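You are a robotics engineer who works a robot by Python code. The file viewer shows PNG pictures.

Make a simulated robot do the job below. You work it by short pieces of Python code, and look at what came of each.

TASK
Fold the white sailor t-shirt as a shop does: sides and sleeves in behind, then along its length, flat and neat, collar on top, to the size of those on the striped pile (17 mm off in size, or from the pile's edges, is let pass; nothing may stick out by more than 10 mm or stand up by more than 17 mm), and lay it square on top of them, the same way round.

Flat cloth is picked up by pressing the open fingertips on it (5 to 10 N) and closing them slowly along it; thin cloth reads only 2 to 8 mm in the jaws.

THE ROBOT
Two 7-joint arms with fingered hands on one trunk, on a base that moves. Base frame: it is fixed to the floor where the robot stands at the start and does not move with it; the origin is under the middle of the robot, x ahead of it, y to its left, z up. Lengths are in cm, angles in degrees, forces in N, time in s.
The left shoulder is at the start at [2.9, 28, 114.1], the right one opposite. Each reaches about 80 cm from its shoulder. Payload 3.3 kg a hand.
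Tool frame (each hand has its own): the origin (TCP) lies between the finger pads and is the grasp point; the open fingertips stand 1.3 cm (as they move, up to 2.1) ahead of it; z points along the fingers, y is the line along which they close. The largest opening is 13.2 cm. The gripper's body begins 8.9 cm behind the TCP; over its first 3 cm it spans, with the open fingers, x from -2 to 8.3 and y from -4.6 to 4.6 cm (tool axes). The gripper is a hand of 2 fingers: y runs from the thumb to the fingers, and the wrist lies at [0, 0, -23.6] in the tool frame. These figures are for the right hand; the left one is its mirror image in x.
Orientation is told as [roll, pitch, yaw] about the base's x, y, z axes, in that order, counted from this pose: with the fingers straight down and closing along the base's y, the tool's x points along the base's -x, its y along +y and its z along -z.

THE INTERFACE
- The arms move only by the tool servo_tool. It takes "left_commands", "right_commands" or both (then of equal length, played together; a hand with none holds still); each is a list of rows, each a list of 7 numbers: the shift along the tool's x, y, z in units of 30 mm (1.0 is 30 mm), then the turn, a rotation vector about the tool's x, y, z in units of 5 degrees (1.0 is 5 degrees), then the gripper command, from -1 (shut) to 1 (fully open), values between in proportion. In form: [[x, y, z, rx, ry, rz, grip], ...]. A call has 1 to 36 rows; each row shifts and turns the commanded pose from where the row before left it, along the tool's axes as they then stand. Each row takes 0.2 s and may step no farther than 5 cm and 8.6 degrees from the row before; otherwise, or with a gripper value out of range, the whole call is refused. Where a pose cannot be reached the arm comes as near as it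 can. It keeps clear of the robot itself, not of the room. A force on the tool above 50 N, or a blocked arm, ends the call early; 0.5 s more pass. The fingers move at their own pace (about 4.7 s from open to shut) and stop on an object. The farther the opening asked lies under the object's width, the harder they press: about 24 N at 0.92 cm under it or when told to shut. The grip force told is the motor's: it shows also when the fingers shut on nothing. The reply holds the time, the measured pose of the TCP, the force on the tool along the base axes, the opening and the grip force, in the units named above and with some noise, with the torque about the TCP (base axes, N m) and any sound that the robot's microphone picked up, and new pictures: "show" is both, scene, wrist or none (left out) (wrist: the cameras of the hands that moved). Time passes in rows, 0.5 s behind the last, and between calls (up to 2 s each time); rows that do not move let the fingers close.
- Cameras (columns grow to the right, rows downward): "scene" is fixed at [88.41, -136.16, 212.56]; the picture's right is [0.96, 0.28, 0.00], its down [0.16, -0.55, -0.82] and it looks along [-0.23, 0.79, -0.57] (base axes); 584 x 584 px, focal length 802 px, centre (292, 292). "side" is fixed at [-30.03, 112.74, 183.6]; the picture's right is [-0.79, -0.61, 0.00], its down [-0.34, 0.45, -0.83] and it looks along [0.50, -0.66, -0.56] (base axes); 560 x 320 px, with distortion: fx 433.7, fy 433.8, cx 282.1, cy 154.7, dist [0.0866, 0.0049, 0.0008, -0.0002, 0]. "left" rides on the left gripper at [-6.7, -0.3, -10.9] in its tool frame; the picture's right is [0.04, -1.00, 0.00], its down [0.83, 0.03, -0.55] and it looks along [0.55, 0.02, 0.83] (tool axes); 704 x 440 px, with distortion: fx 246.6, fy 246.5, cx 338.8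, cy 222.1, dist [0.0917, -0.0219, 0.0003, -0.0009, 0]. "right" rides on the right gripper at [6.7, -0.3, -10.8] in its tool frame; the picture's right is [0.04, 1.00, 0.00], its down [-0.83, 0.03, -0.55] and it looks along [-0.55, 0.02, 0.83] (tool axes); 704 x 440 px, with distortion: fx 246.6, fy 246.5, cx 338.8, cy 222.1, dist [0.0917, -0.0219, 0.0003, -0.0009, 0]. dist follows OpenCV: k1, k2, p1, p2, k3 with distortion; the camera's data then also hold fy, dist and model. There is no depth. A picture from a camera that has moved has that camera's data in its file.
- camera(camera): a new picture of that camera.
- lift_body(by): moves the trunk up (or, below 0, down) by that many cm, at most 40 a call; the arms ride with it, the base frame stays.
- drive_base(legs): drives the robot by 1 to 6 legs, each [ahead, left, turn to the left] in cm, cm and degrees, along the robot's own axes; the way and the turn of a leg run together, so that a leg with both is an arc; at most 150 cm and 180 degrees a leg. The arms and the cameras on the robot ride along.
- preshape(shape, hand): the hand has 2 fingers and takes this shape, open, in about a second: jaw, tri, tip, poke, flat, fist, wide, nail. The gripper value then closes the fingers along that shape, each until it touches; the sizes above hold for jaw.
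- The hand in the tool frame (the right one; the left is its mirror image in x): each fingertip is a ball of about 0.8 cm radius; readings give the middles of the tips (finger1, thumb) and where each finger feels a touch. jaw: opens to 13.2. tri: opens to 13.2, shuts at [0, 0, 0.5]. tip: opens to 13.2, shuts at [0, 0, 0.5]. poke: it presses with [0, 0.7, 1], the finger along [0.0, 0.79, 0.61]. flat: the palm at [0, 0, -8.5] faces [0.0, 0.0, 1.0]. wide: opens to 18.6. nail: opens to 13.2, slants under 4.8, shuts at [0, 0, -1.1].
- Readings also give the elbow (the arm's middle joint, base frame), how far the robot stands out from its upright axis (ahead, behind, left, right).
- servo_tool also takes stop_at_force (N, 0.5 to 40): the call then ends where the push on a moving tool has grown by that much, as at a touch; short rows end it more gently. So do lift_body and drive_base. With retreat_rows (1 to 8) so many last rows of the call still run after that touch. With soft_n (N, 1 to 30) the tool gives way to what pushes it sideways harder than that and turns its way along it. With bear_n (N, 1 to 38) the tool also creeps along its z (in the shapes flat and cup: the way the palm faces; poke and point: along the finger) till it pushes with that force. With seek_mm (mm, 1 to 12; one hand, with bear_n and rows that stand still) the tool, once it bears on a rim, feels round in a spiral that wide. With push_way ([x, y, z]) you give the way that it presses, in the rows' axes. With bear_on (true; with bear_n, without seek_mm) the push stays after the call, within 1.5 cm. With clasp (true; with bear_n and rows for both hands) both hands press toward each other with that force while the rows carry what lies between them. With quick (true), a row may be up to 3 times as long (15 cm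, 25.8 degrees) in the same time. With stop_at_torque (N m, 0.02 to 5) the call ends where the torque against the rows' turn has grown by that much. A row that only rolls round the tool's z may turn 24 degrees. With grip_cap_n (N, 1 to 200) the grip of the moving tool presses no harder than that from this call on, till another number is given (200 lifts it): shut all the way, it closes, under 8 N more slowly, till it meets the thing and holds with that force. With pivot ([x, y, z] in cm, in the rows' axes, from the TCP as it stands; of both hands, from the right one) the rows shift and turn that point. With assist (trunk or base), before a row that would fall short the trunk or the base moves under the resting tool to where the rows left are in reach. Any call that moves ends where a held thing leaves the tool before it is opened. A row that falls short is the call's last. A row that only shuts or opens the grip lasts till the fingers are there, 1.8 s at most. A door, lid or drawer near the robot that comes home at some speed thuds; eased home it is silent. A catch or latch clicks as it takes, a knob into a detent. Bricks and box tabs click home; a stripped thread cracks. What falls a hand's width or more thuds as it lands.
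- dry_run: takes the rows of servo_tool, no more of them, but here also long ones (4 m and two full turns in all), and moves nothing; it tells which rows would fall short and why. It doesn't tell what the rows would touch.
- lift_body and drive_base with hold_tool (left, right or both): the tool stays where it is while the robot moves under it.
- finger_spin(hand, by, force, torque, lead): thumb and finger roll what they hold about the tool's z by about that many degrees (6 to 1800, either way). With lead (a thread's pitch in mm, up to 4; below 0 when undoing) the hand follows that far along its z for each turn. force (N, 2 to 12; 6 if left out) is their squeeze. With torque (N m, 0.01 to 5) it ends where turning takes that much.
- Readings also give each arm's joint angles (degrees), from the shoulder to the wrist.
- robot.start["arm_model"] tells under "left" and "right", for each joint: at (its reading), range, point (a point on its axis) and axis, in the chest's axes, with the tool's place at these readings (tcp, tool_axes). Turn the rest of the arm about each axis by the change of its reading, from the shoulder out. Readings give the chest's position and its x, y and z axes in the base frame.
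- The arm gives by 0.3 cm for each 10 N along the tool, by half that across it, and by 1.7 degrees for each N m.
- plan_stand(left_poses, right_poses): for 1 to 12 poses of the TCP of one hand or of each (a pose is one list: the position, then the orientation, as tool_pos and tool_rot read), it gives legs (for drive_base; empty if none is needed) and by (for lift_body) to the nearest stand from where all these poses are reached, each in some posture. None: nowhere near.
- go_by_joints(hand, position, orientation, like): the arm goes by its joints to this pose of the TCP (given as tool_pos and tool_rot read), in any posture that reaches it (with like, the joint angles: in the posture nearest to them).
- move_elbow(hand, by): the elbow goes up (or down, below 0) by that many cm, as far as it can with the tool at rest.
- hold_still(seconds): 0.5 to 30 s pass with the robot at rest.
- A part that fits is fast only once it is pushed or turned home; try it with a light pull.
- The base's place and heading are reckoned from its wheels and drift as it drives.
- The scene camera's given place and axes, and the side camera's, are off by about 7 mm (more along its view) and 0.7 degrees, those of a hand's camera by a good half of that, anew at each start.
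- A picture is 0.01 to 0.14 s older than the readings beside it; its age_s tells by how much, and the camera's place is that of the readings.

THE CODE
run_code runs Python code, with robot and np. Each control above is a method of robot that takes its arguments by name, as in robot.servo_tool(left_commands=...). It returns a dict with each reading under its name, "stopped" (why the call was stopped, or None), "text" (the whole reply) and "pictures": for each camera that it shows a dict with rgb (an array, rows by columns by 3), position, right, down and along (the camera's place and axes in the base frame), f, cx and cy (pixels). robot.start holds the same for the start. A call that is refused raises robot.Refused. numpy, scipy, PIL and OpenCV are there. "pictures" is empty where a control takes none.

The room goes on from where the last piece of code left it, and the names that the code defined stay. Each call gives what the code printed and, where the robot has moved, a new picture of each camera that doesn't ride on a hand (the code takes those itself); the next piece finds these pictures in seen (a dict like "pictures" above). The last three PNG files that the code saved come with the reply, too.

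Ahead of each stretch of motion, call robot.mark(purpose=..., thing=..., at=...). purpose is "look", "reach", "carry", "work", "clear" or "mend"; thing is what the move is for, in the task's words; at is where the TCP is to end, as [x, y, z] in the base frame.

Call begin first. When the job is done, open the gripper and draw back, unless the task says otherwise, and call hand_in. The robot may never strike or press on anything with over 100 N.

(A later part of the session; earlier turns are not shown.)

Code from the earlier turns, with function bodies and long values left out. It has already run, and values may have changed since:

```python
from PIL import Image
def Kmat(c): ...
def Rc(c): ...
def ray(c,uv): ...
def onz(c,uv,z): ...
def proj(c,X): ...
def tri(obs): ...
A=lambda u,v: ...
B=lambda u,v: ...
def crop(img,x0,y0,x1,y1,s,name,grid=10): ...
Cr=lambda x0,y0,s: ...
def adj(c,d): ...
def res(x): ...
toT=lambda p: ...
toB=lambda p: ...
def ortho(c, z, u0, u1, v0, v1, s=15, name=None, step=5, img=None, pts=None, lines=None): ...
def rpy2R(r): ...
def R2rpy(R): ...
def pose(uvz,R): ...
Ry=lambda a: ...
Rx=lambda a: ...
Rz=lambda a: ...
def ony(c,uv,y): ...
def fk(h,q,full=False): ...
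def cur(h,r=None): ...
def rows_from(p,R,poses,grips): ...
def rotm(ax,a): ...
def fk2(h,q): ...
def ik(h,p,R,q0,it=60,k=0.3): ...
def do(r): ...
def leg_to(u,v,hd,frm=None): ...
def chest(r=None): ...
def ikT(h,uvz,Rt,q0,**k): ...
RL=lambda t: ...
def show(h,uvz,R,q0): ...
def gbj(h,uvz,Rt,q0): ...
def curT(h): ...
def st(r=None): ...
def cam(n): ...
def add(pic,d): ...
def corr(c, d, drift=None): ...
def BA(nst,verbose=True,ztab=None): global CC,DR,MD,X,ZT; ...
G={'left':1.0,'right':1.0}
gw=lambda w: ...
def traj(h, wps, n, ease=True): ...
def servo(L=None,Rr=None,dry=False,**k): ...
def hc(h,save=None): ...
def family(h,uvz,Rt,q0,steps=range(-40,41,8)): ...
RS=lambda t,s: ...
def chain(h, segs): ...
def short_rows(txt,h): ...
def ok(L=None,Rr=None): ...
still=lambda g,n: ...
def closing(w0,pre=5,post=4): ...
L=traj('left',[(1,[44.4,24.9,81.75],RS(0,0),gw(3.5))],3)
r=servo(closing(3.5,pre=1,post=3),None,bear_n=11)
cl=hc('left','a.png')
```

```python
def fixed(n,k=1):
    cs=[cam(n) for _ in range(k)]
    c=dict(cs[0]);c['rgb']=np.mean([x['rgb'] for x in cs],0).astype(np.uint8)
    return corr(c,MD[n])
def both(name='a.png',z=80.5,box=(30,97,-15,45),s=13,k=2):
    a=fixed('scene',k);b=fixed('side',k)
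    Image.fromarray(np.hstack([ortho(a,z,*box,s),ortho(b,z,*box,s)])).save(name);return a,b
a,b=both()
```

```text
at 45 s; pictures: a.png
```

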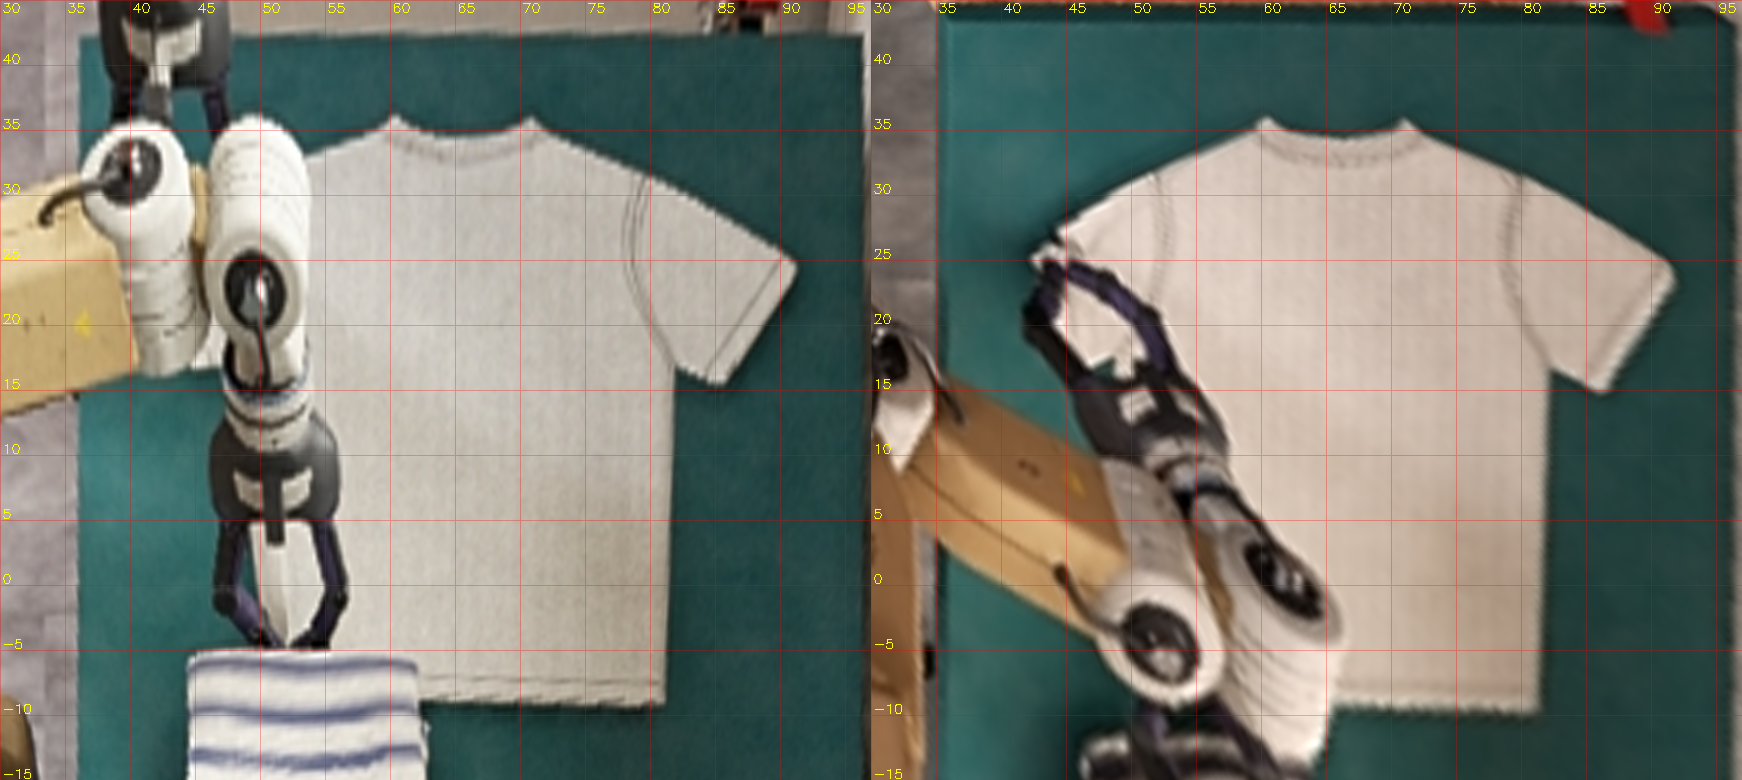

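```python
robot.mark(purpose='work',thing='white sailor t-shirt, drawn into reach by its near side',at=[float(x) for x in toB([31,27.3,84])])
L=traj('left',[(.15,[44.0,24.9,82.8],RS(0,0),-1),(.4,[40,25.8,83.6],RS(1,0),-1),(1,[31.0,27.3,84.0],RS(3,0),-1)],22)
Rr=traj('right',[(.15,[52.1,-6.1,82.6],RS(1,0),-1),(.4,[48.3,-5.2,83.0],RS(1,0),-1),(1,[39.8,-3.7,83.2],RS(3,0),-1)],22)
if ok(L,Rr):
    r=servo(L,Rr)
    a,b=both('a.png',box=(22,85,-15,45))
    cl=hc('left','b.png');cr=hc('right','c.png')
```

```text
t 49.8 stopped None
left [30.96 27.31 83.77] z-axis [ 0.05 -0.   -1.  ] y [ 1.   -0.01  0.05] F [-0.04 -1.73  2.3 ] w 0.99 gf 24.1 q [-7.0, 13.5, -38.8, 125.4, 11.5, -109.0, 28.8] tips [[-0.04, 0.57, 0.18], [-0.04, -0.89, 0.2]]
right [39.71 -3.72 82.91] z-axis [ 0.05  0.   -1.  ] y [ 1.   -0.    0.05] F [ 0.12  0.08 -0.4 ] w 1.08 gf 24.3 q [8.9, 6.0, -41.1, 105.7, 27.8, -108.1, 14.5] tips [[-0.02, 0.66, 0.23], [0.02, -0.95, 0.29]]
at 55 s; pictures: scene, side, a.png, b.png, c.png
```

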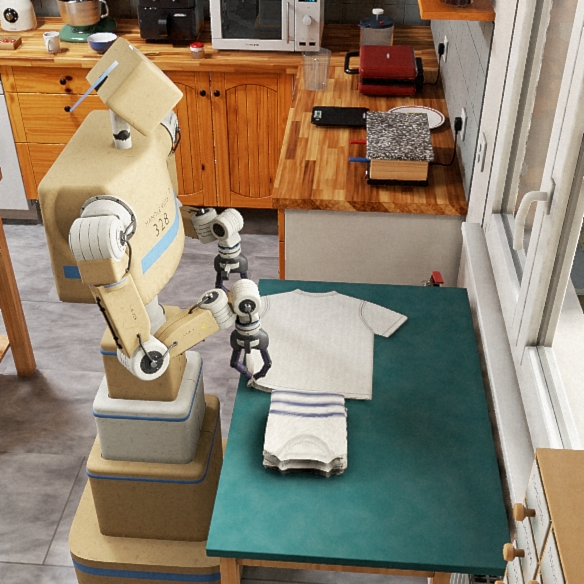

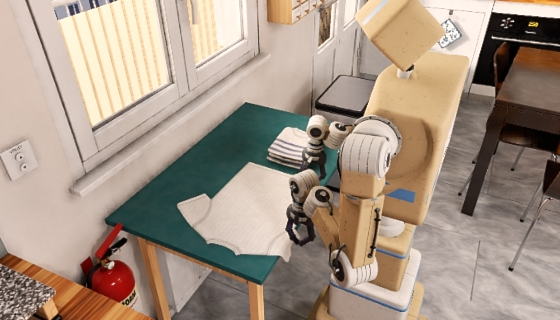

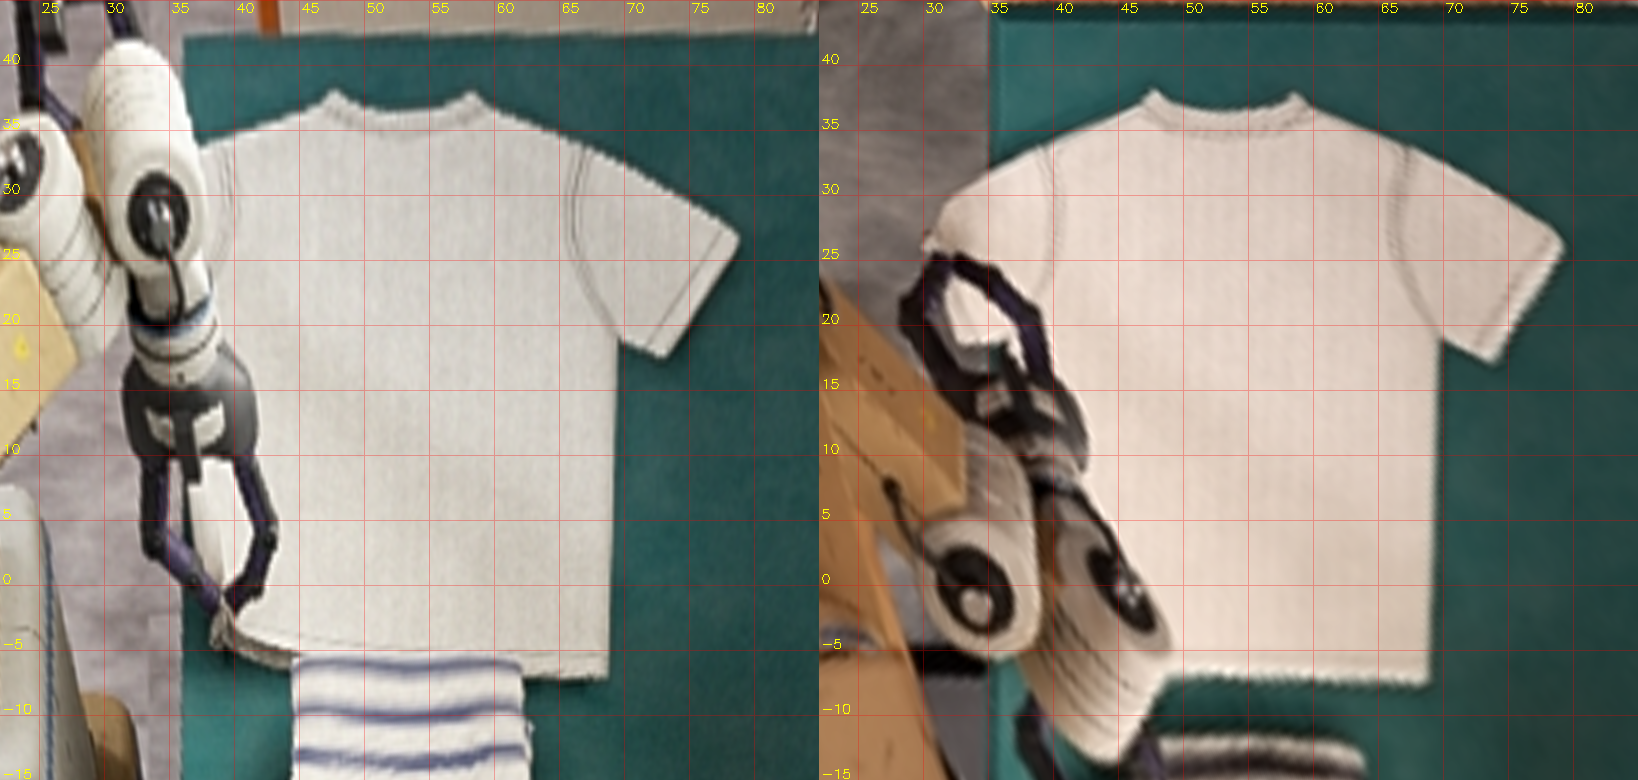

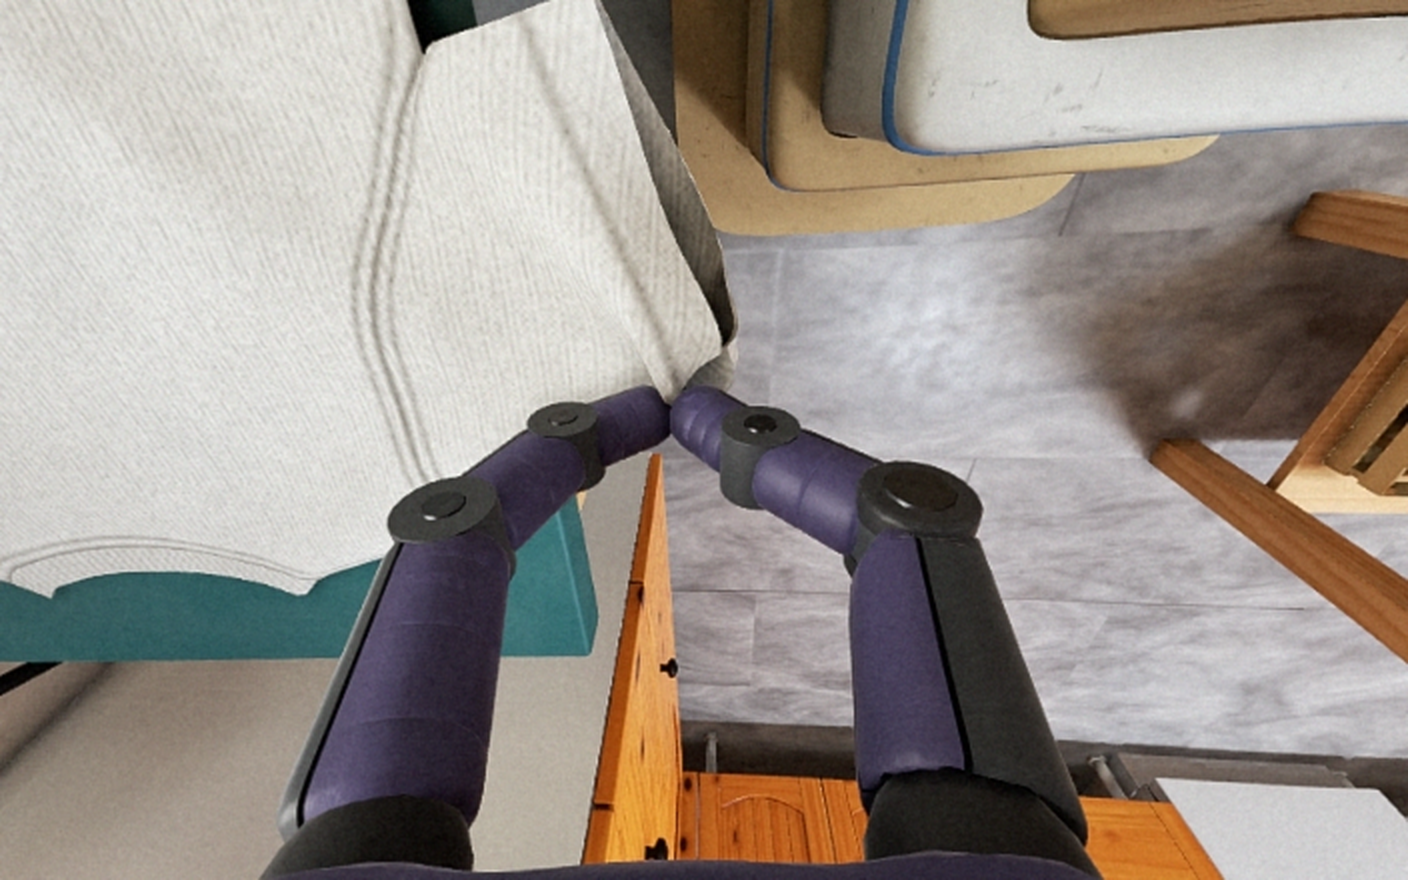

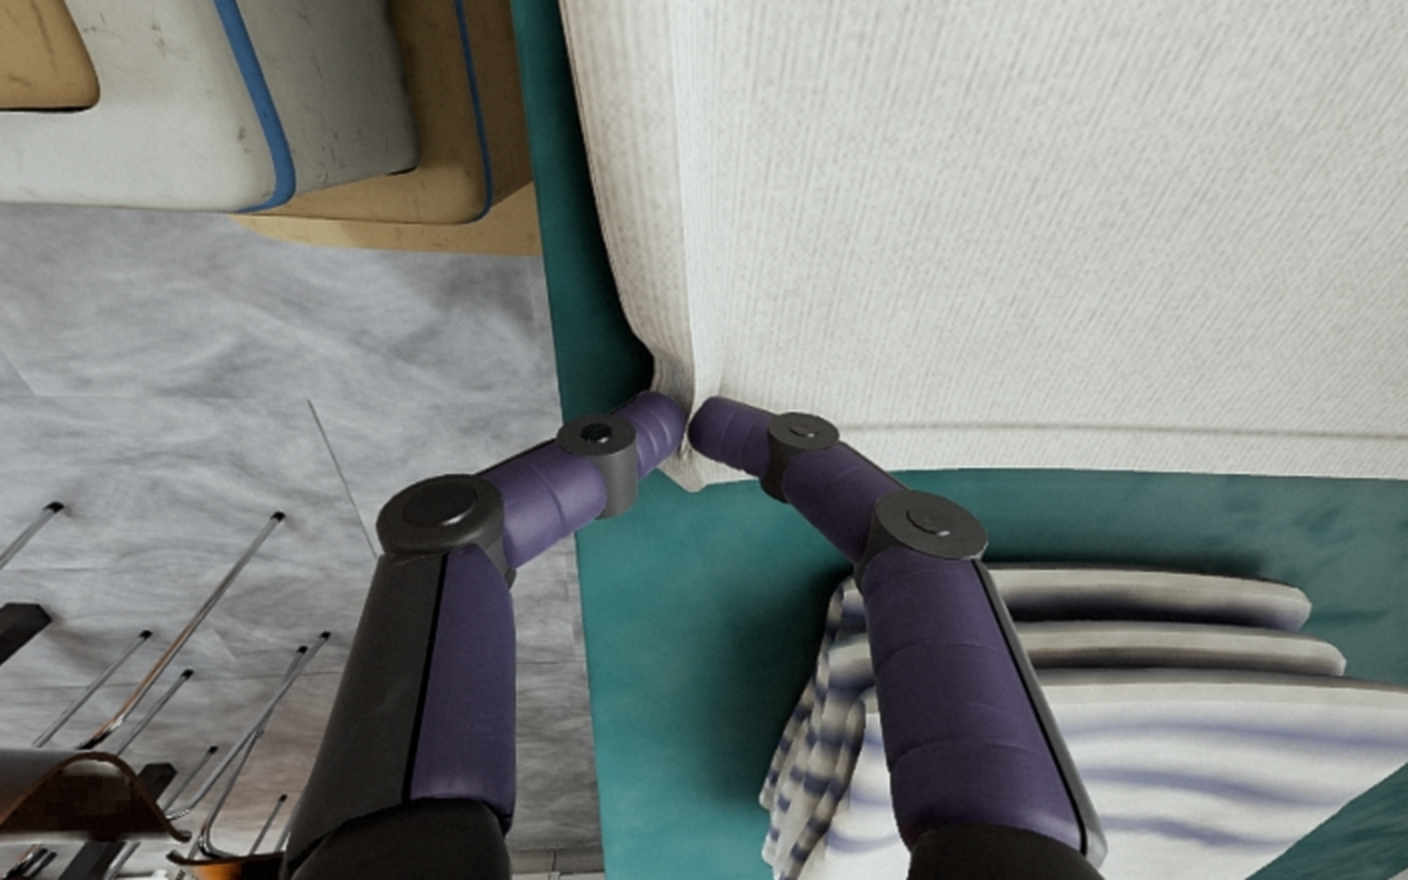

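```python
robot.mark(purpose='work',thing='near side and sleeve of the white sailor t-shirt, folded in',at=[float(x) for x in toB([54.6,27.2,83.6])])
L=traj('left',[(.1,[29.6,27.4,84.6],RS(3,0),-1),(.22,[32.2,27.3,87.2],RS(8,0),-1),(.35,[36,27.3,90],RS(16,0),-1),(.5,[42,27.2,92],RS(21,0),-1),(.68,[48,27.1,90.3],RS(14,0),-1),(.85,[52.4,27.1,86.8],RS(2,0),-1),(1,[54.6,27.1,83.8],RS(-6,0),-1)],36)
Rr=traj('right',[(.1,[38.9,-3.7,83.2],RS(3,0),-1),(.22,[39.7,-3.7,84.2],RS(5,0),-1),(.35,[41,-3.7,85.3],RS(7,0),-1),(.5,[42.8,-3.7,86.2],RS(7,0),-1),(.68,[44.3,-3.7,85.8],RS(3,0),-1),(.85,[45.1,-3.7,84.7],RS(-2,0),-1),(1,[45.4,-3.7,83.4],RS(-6,0),-1)],36)
if ok(L,Rr):
    r=servo(L,Rr)
    a,b=both('a.png',box=(22,85,-15,45))
    cl=hc('left','b.png');cr=hc('right','c.png')
```

```text
t 56.5 stopped stopped in row 2 (left hand): the held thing left the tool; the commanded pose is now the measured one
left [30.49 27.35 83.78] z-axis [ 0.05 -0.   -1.  ] y [ 1.   -0.    0.05] F [-0.37 -1.86  2.  ] w 0.0 gf 3.5 q [-7.5, 14.0, -39.2, 126.0, 11.4, -109.1, 30.0] tips [[-0.03, 0.5, 0.5], [-0.01, -0.75, 0.39]]
right [39.54 -3.74 82.95] z-axis [ 0.05 -0.   -1.  ] y [1.   0.   0.05] F [ 0.25 -0.25  0.  ] w 1.08 gf 24.3 q [9.0, 6.5, -41.9, 106.2, 27.7, -108.2, 15.4] tips [[-0.02, 0.66, 0.23], [0.02, -0.95, 0.29]]
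at 57 s; pictures: scene, side, a.png, b.png, c.png
```

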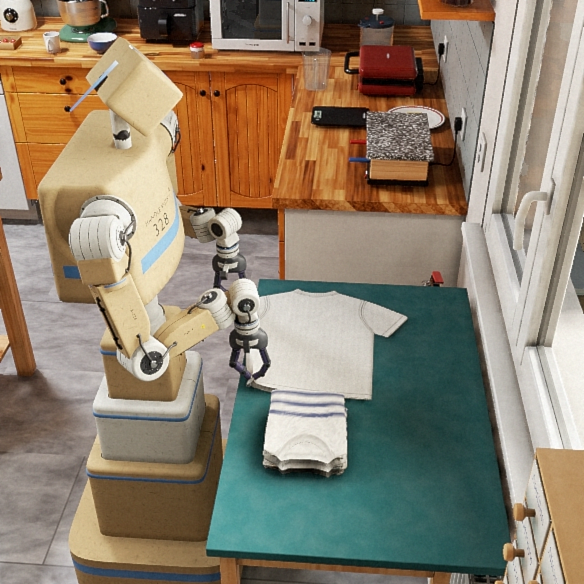

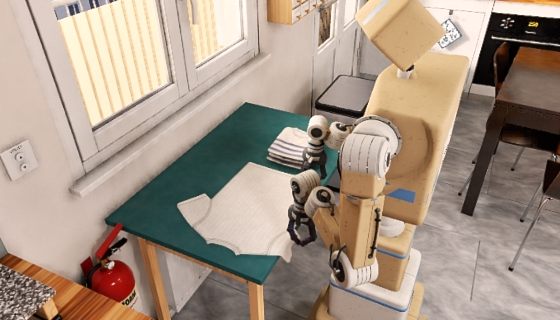

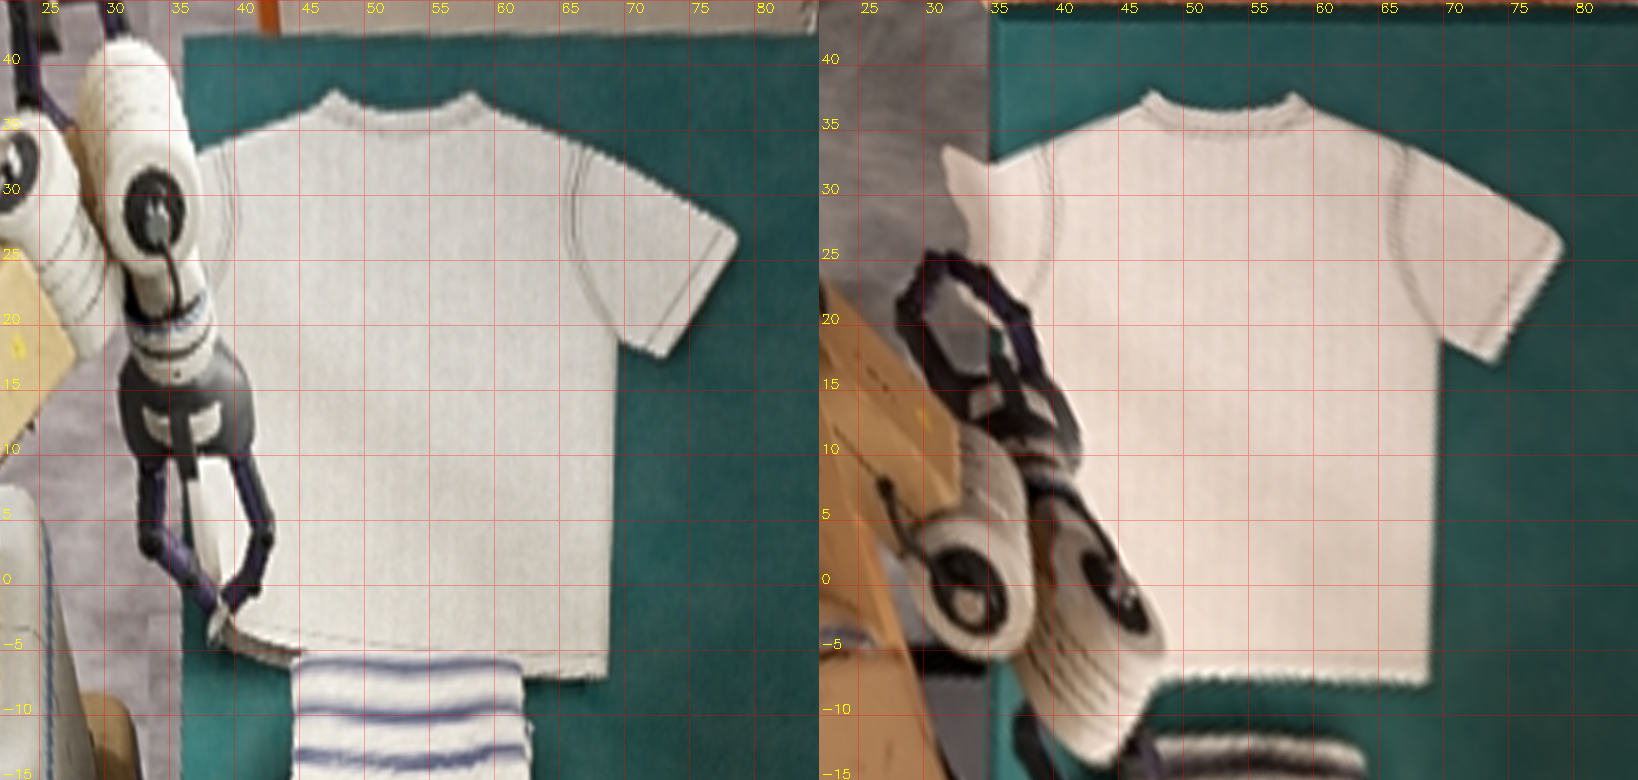

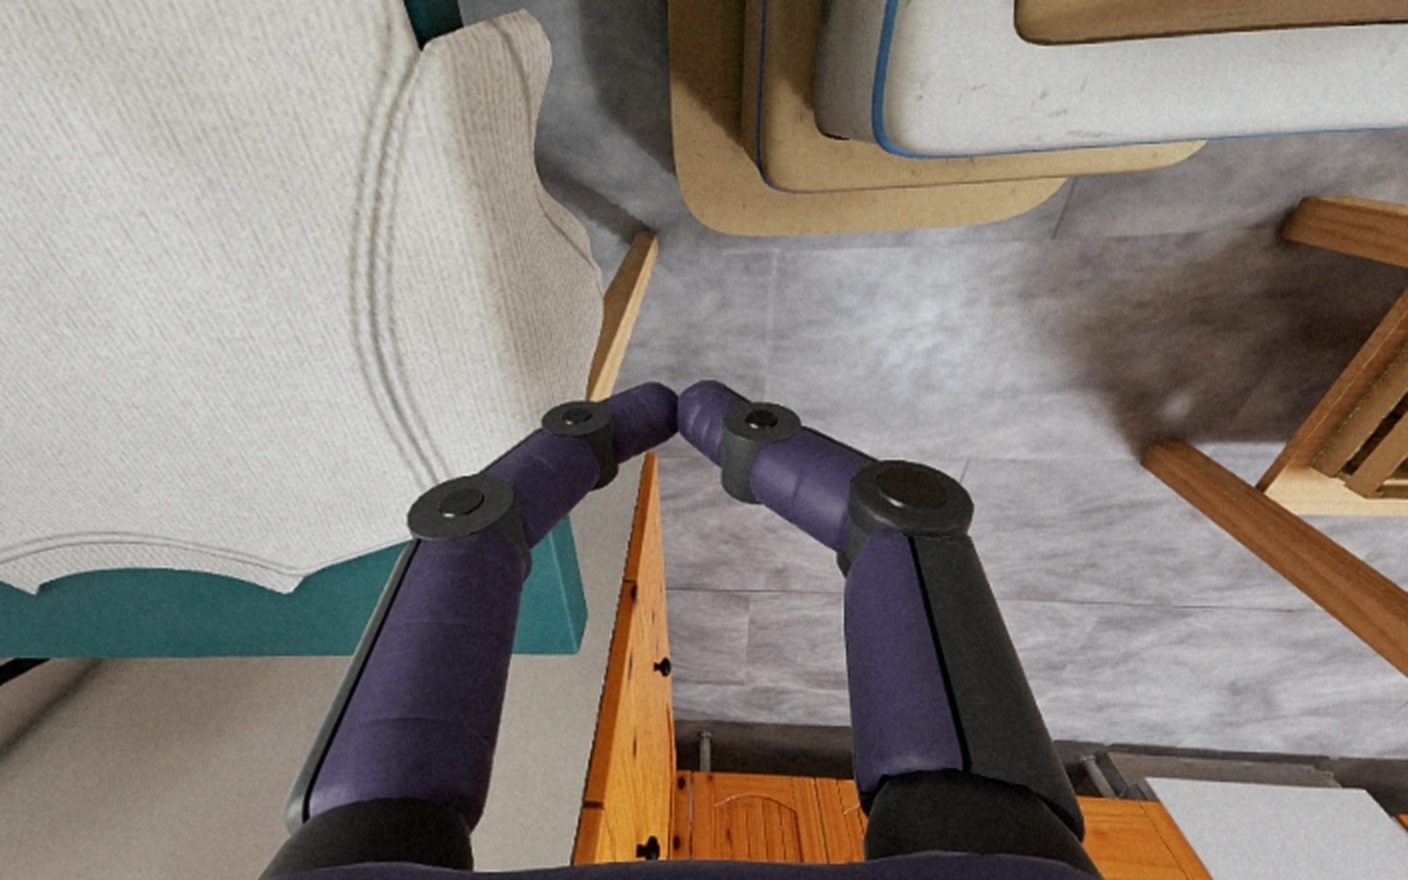

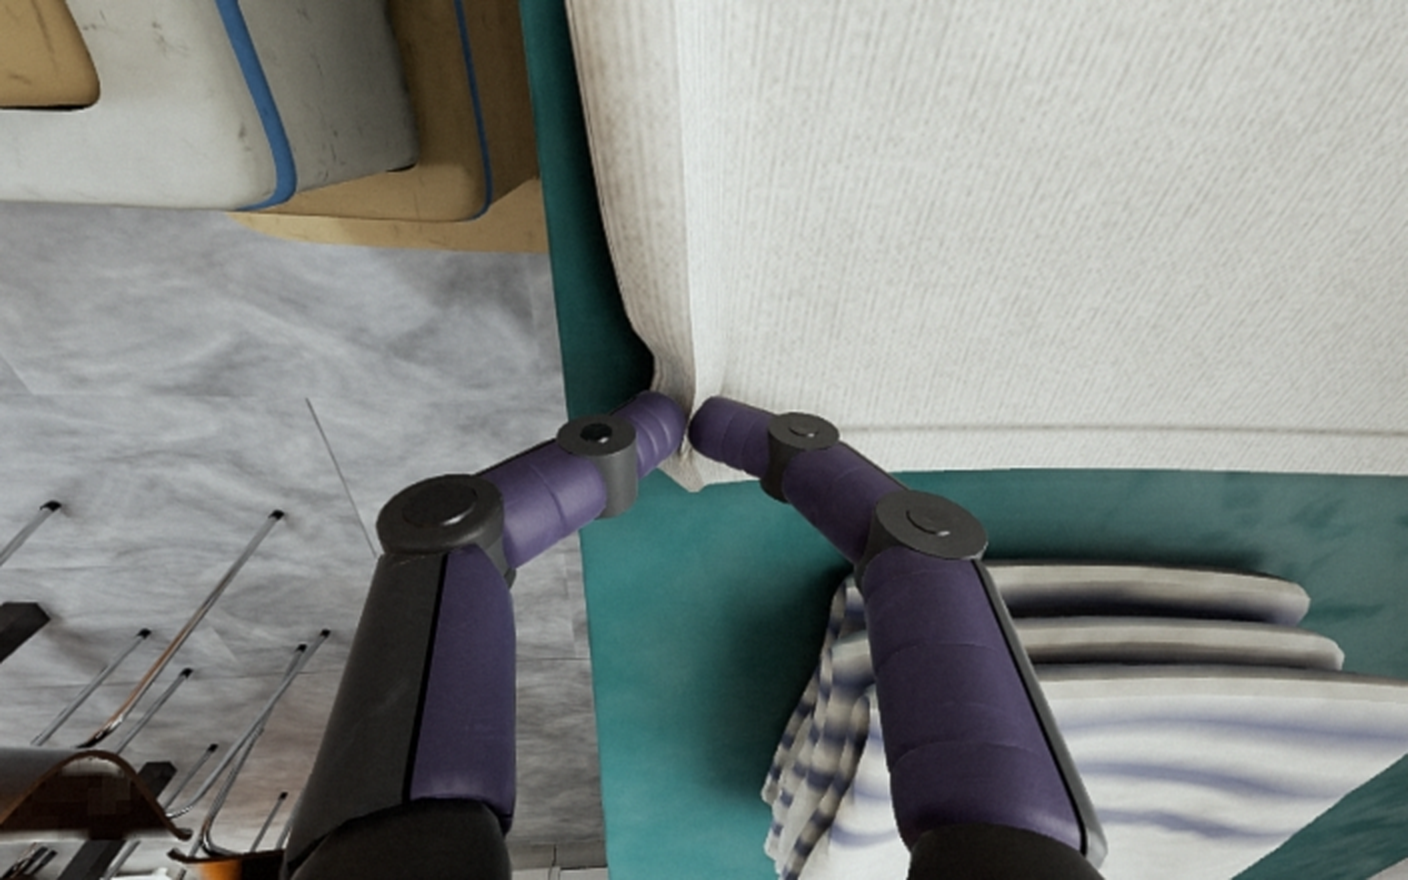

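```python
G['left']=-1
robot.mark(purpose='mend',thing='near sleeve of the white sailor t-shirt',at=[float(x) for x in toB([41,26.8,81.5])])
L=traj('left',[(.6,[33.5,26.9,83.0],RS(-3,0),gw(4.2)),(1,[34.15,26.8,82.0],RS(-4,0),gw(4.2))],12)
if ok(L):
    r=servo(L,None)
    r=servo(still(gw(4.2),7),None,bear_n=7);print(toT(r['left_ft_torque']))
    cl=hc('left','b.png')
```

```text
t 59.3 stopped None
left [34.16 26.77 81.98] z-axis [-0.07  0.   -1.  ] y [ 1.    0.   -0.07] F [-0.33 -1.67  2.5 ] w 4.05 gf 0.1 q [-0.8, 4.7, -31.9, 111.7, 13.8, -112.0, 18.8] tips [[-0.02, 2.95, 0.64], [-0.04, -2.93, 0.5]]
right [39.54 -3.74 82.93] z-axis [ 0.05 -0.   -1.  ] y [1.   0.   0.05] F [ 0.   0.  -0.2] w 1.08 gf 24.2 q [8.9, 6.5, -41.9, 106.2, 27.8, -108.1, 15.4] tips [[-0.02, 0.66, 0.23], [0.02, -0.95, 0.29]]
t 60.9 stopped None
left [34.21 26.76 81.66] z-axis [-0.06  0.   -1.  ] y [ 1.    0.   -0.06] F [-0.24 -0.67  6.8 ] w 4.17 gf 0.1 q [-1.0, 4.7, -31.9, 111.2, 13.8, -111.1, 18.8] tips [[0.02, 2.82, 0.49], [-0.04, -2.93, 0.5]]
right [39.54 -3.74 82.93] z-axis [ 0.05 -0.   -1.  ] y [1.   0.   0.05] F [ 0.1  -0.02 -0.1 ] w 1.08 gf 23.5 q [8.9, 6.5, -41.9, 106.2, 27.8, -108.1, 15.4] tips [[-0.02, 0.66, 0.23], [0.02, -0.95, 0.29]]
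left_mean force [-0.07, -1.33, 4.19]
right_mean force [0.12, 0.01, -0.16]
[ 0.25 -0.19  0.05]
at 61 s; pictures: scene, side, b.png
```

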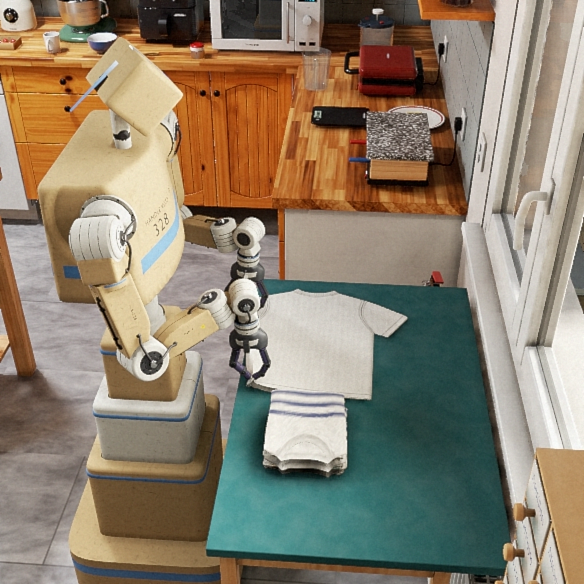

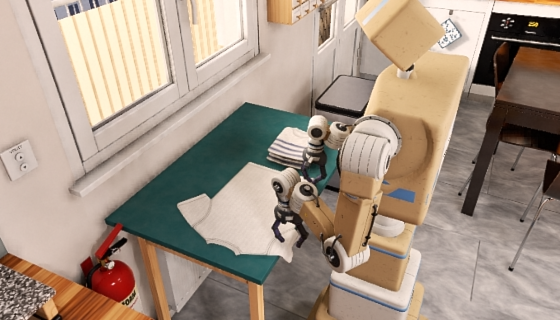

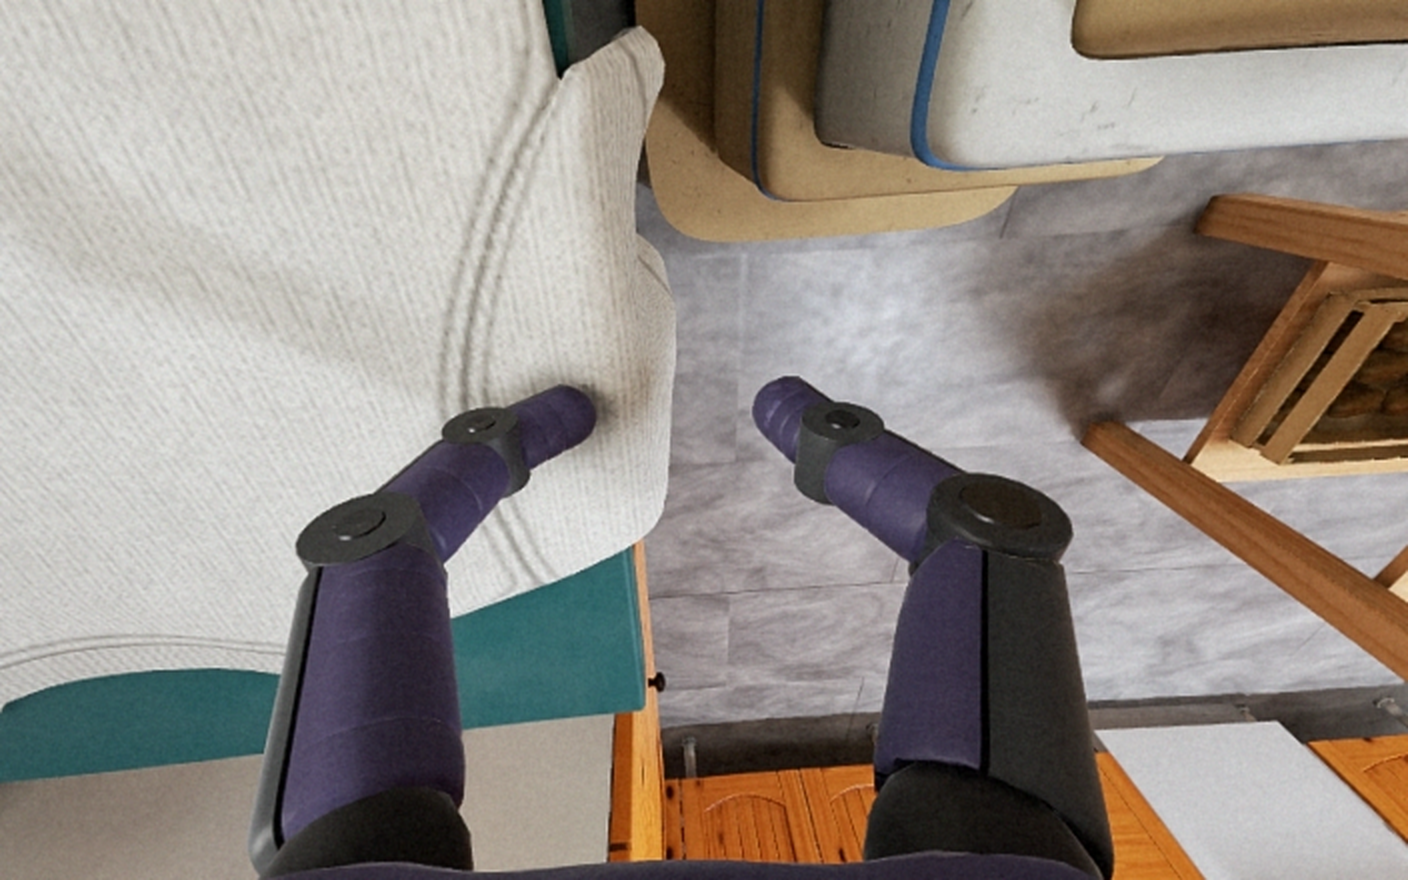

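```python
p,R=curT('left')
L=traj('left',[(1,[p[0]+6.3,p[1],p[2]],R,gw(4.2))],12)
r=servo(L,None,bear_n=7);print(toT(r['left_ft_torque']))
cl=hc('left','b.png')
```

```text
t 63.8 stopped None
left [40.31 26.79 81.73] z-axis [-0.06  0.   -1.  ] y [ 1.    0.   -0.06] F [-2.51 -1.33  9.6 ] w 4.17 gf 0.0 q [8.2, -0.4, -26.3, 98.9, 13.2, -109.8, 13.2] tips [[-0.08, 3.01, 0.61], [-0.04, -2.93, 0.5]]
right [39.52 -3.75 82.94] z-axis [ 0.05 -0.   -1.  ] y [1.   0.   0.05] F [ 0.2  -0.04 -0.2 ] w 1.08 gf 24.1 q [9.0, 6.4, -41.9, 106.2, 27.8, -108.1, 15.4] tips [[-0.02, 0.66, 0.23], [0.02, -0.95, 0.29]]
[ 0.25 -0.23  0.03]
at 64 s; pictures: scene, side, b.png
```

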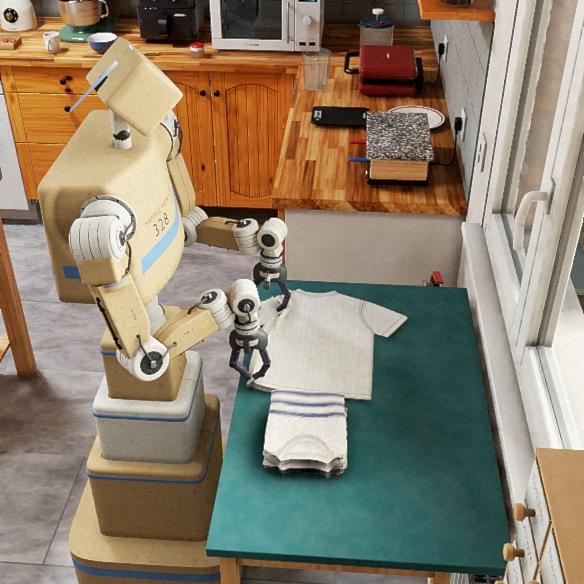

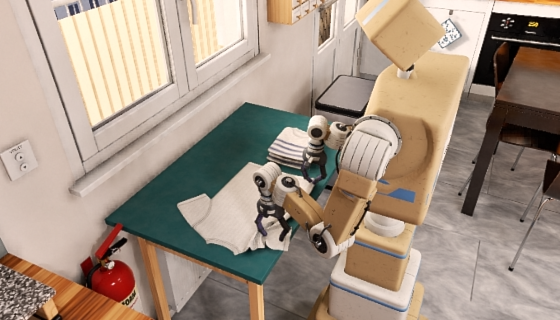

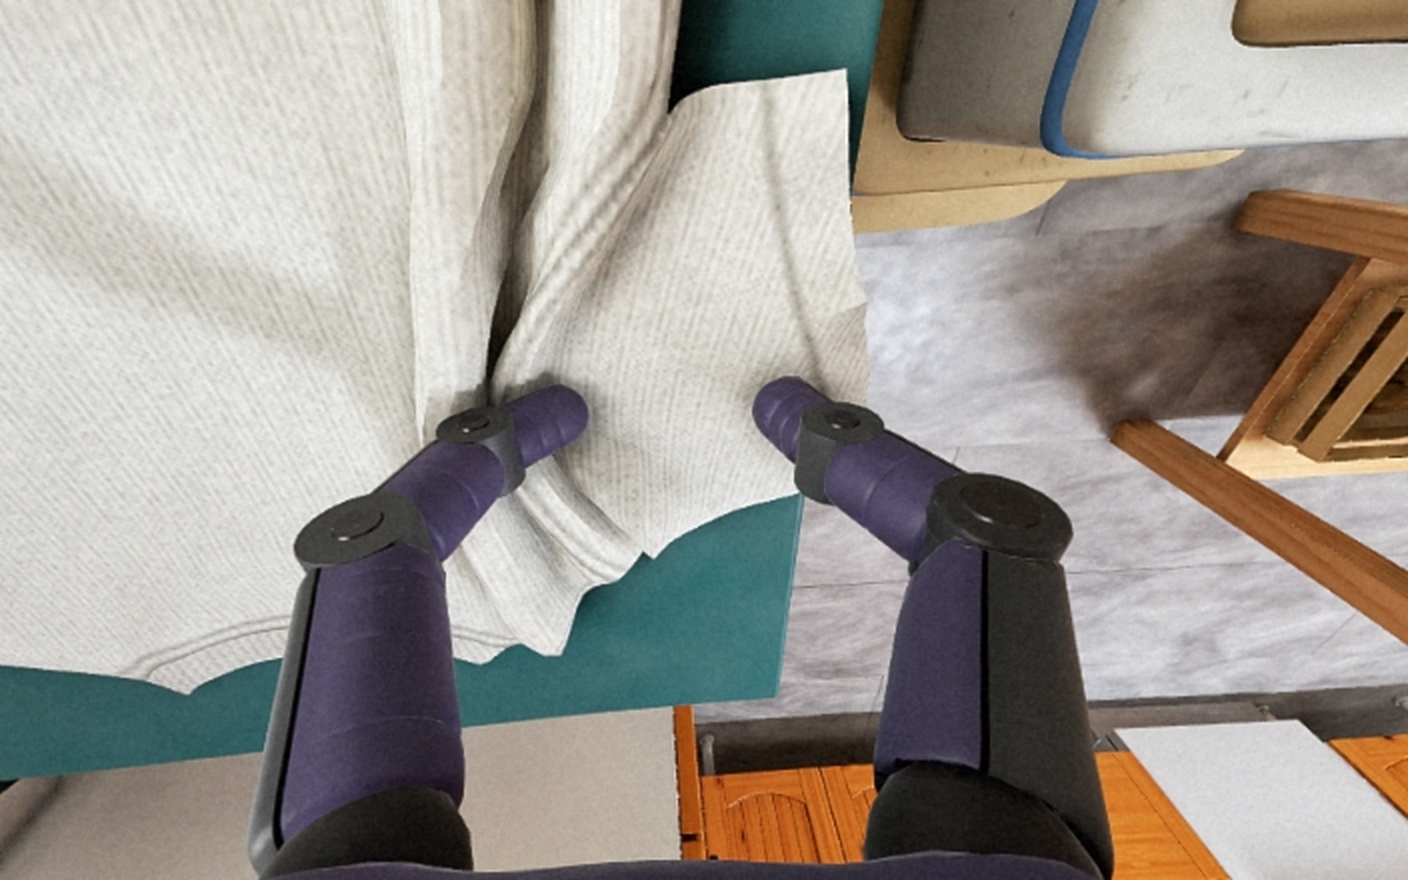

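```python
p,R=curT('left')
L=traj('left',[(1,[p[0]+.1,p[1],p[2]-.2],RS(.8,0),gw(4.2))],3)+still(gw(4.2),4)
r=servo(L,None,bear_n=11);tq=toT(r['left_ft_torque']);print(tq)
if abs(tq[1]+0.03)<0.12:
    r=servo(closing(4.2,pre=1,post=3),None,bear_n=11)
    cl=hc('left','b.png')
```

```text
t 66.0 stopped None
left [40.43 26.78 81.42] z-axis [ 0. -0. -1.] y [ 1. -0.  0.] F [-1.92 -1.45  8.  ] w 3.45 gf 1.3 q [6.0, 1.2, -27.6, 101.7, 13.3, -106.2, 14.2] tips [[-0.02, 2.22, 0.39], [-0.03, -2.43, 0.43]]
right [39.52 -3.75 82.94] z-axis [ 0.05 -0.   -1.  ] y [1.   0.   0.05] F [ 0.22  0.06 -0.1 ] w 1.08 gf 24.3 q [9.0, 6.5, -41.9, 106.2, 27.8, -108.1, 15.4] tips [[-0.02, 0.66, 0.23], [0.02, -0.95, 0.29]]
left_mean force [-1.82, -1.93, 9.24]
right_mean force [0.12, 0.08, -0.08]
[0.32 0.09 0.05]
t 71.2 stopped None
left [40.43 26.74 81.29] z-axis [ 0.01 -0.   -1.  ] y [ 1.   -0.    0.01] F [-1.8  -0.86 10.5 ] w 1.23 gf 24.2 q [5.9, 1.2, -27.7, 101.5, 13.2, -105.8, 14.3] tips [[-0.01, 0.77, 0.12], [0.02, -1.03, 0.19]]
right [39.53 -3.74 82.94] z-axis [ 0.05 -0.   -1.  ] y [1.   0.   0.05] F [ 0.12  0.08 -0.2 ] w 1.08 gf 24.1 q [9.0, 6.4, -41.9, 106.2, 27.8, -108.1, 15.4] tips [[-0.02, 0.66, 0.23], [0.02, -0.95, 0.29]]
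left_mean force [-1.37, -1.31, 10.7]
right_mean force [0.15, 0.09, -0.15]
at 71 s; pictures: scene, side, b.png
```

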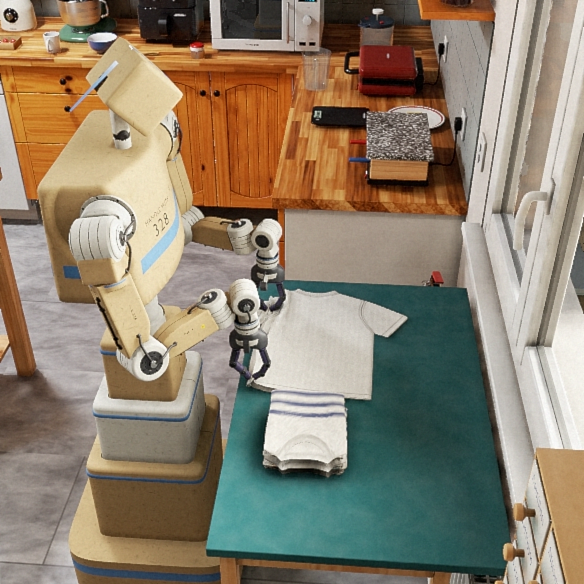

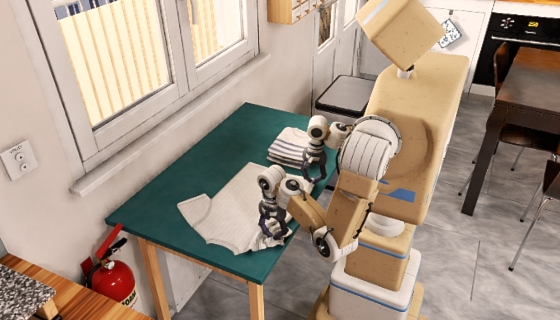

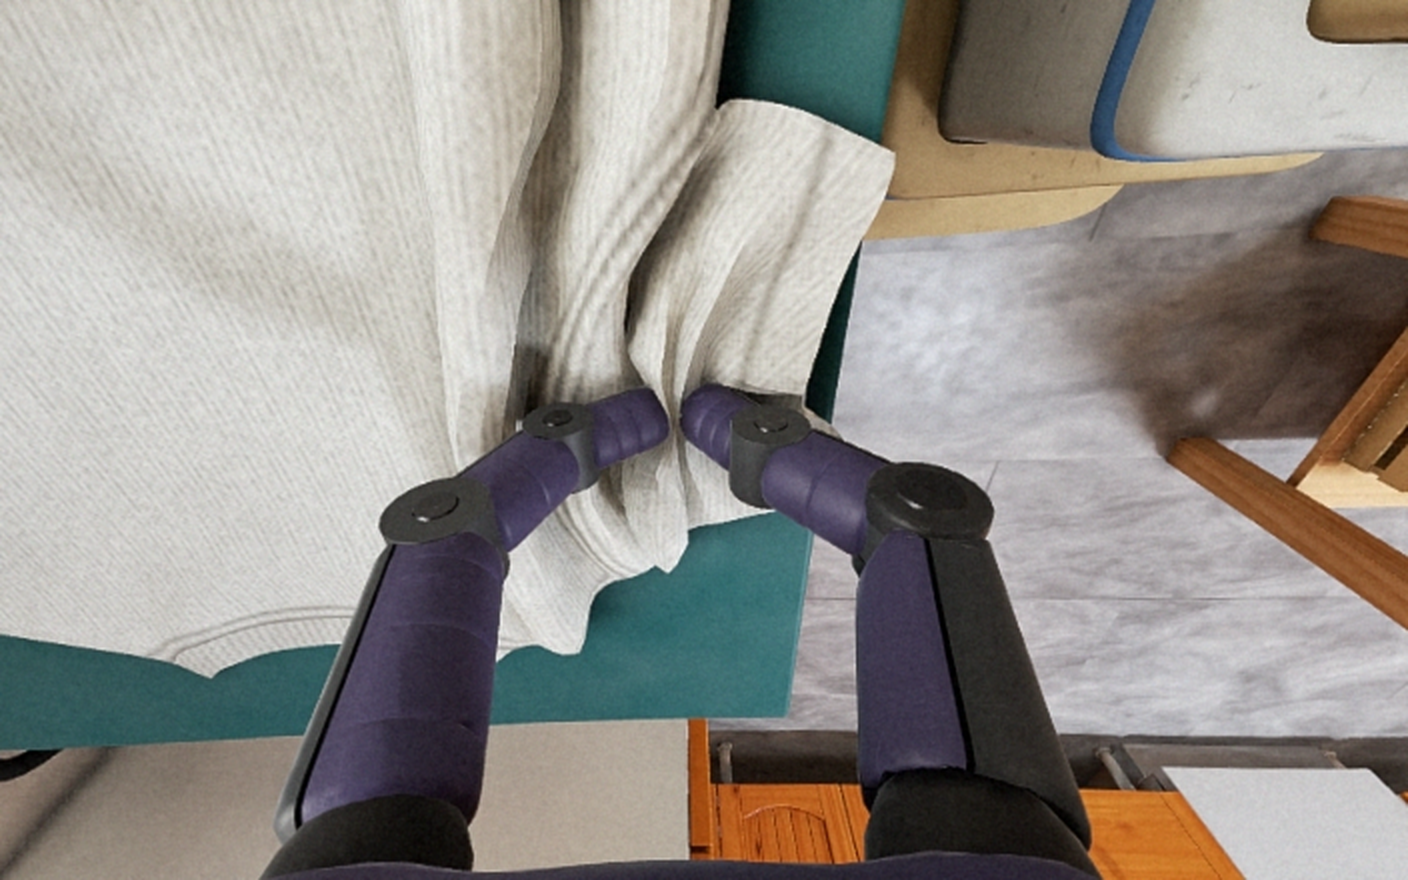

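```python
robot.mark(purpose='work',thing='white sailor t-shirt, drawn flat by its near side',at=[float(x) for x in toB([34,26.8,83.3])])
L=traj('left',[(.2,[40,26.8,82.5],RS(1,0),-1),(1,[34.0,26.8,83.3],RS(2,0),-1)],14)
Rr=traj('right',[(.6,[39.5,-3.7,83.0],RS(3,0),-1),(1,[38.6,-3.7,83.0],RS(3,0),-1)],14)
if ok(L,Rr):
    r=servo(L,Rr,show='both')
    pc={k:corr(v,MD[k]) for k,v in r['pictures'].items()};print(pc.keys())
    def view(pc,box=(25,85,-15,45),z=80.5,s=14):
        ims=[ortho(pc[k],z,*box,s) for k in('scene','side') if k in pc]
        if ims: Image.fromarray(np.hstack(ims)).save('a.png')
        for k,n in(('left','b.png'),('right','c.png')):
            if k in pc: Image.fromarray(pc[k]['rgb']).resize((1408,880),Image.LANCZOS).save(n)
    view(pc)
```

```text
t 74.4 stopped None
left [34.04 26.84 83.04] z-axis [ 0.03 -0.   -1.  ] y [ 1.   -0.    0.03] F [-0.14 -2.22  1.9 ] w 1.2 gf 24.3 q [-2.8, 8.8, -35.4, 118.1, 12.9, -109.1, 23.4] tips [[-0.01, 0.77, 0.12], [0.02, -1.03, 0.19]]
right [38.67 -3.72 83.  ] z-axis [ 0.05 -0.   -1.  ] y [1.   0.   0.05] F [ 0.16 -0.24  0.  ] w 1.08 gf 24.2 q [8.1, 7.5, -43.1, 108.0, 27.8, -108.5, 16.8] tips [[-0.02, 0.66, 0.23], [0.02, -0.95, 0.29]]
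dict_keys(['scene', 'right', 'left'])
at 74 s; pictures: scene, side, a.png, b.png, c.png
```

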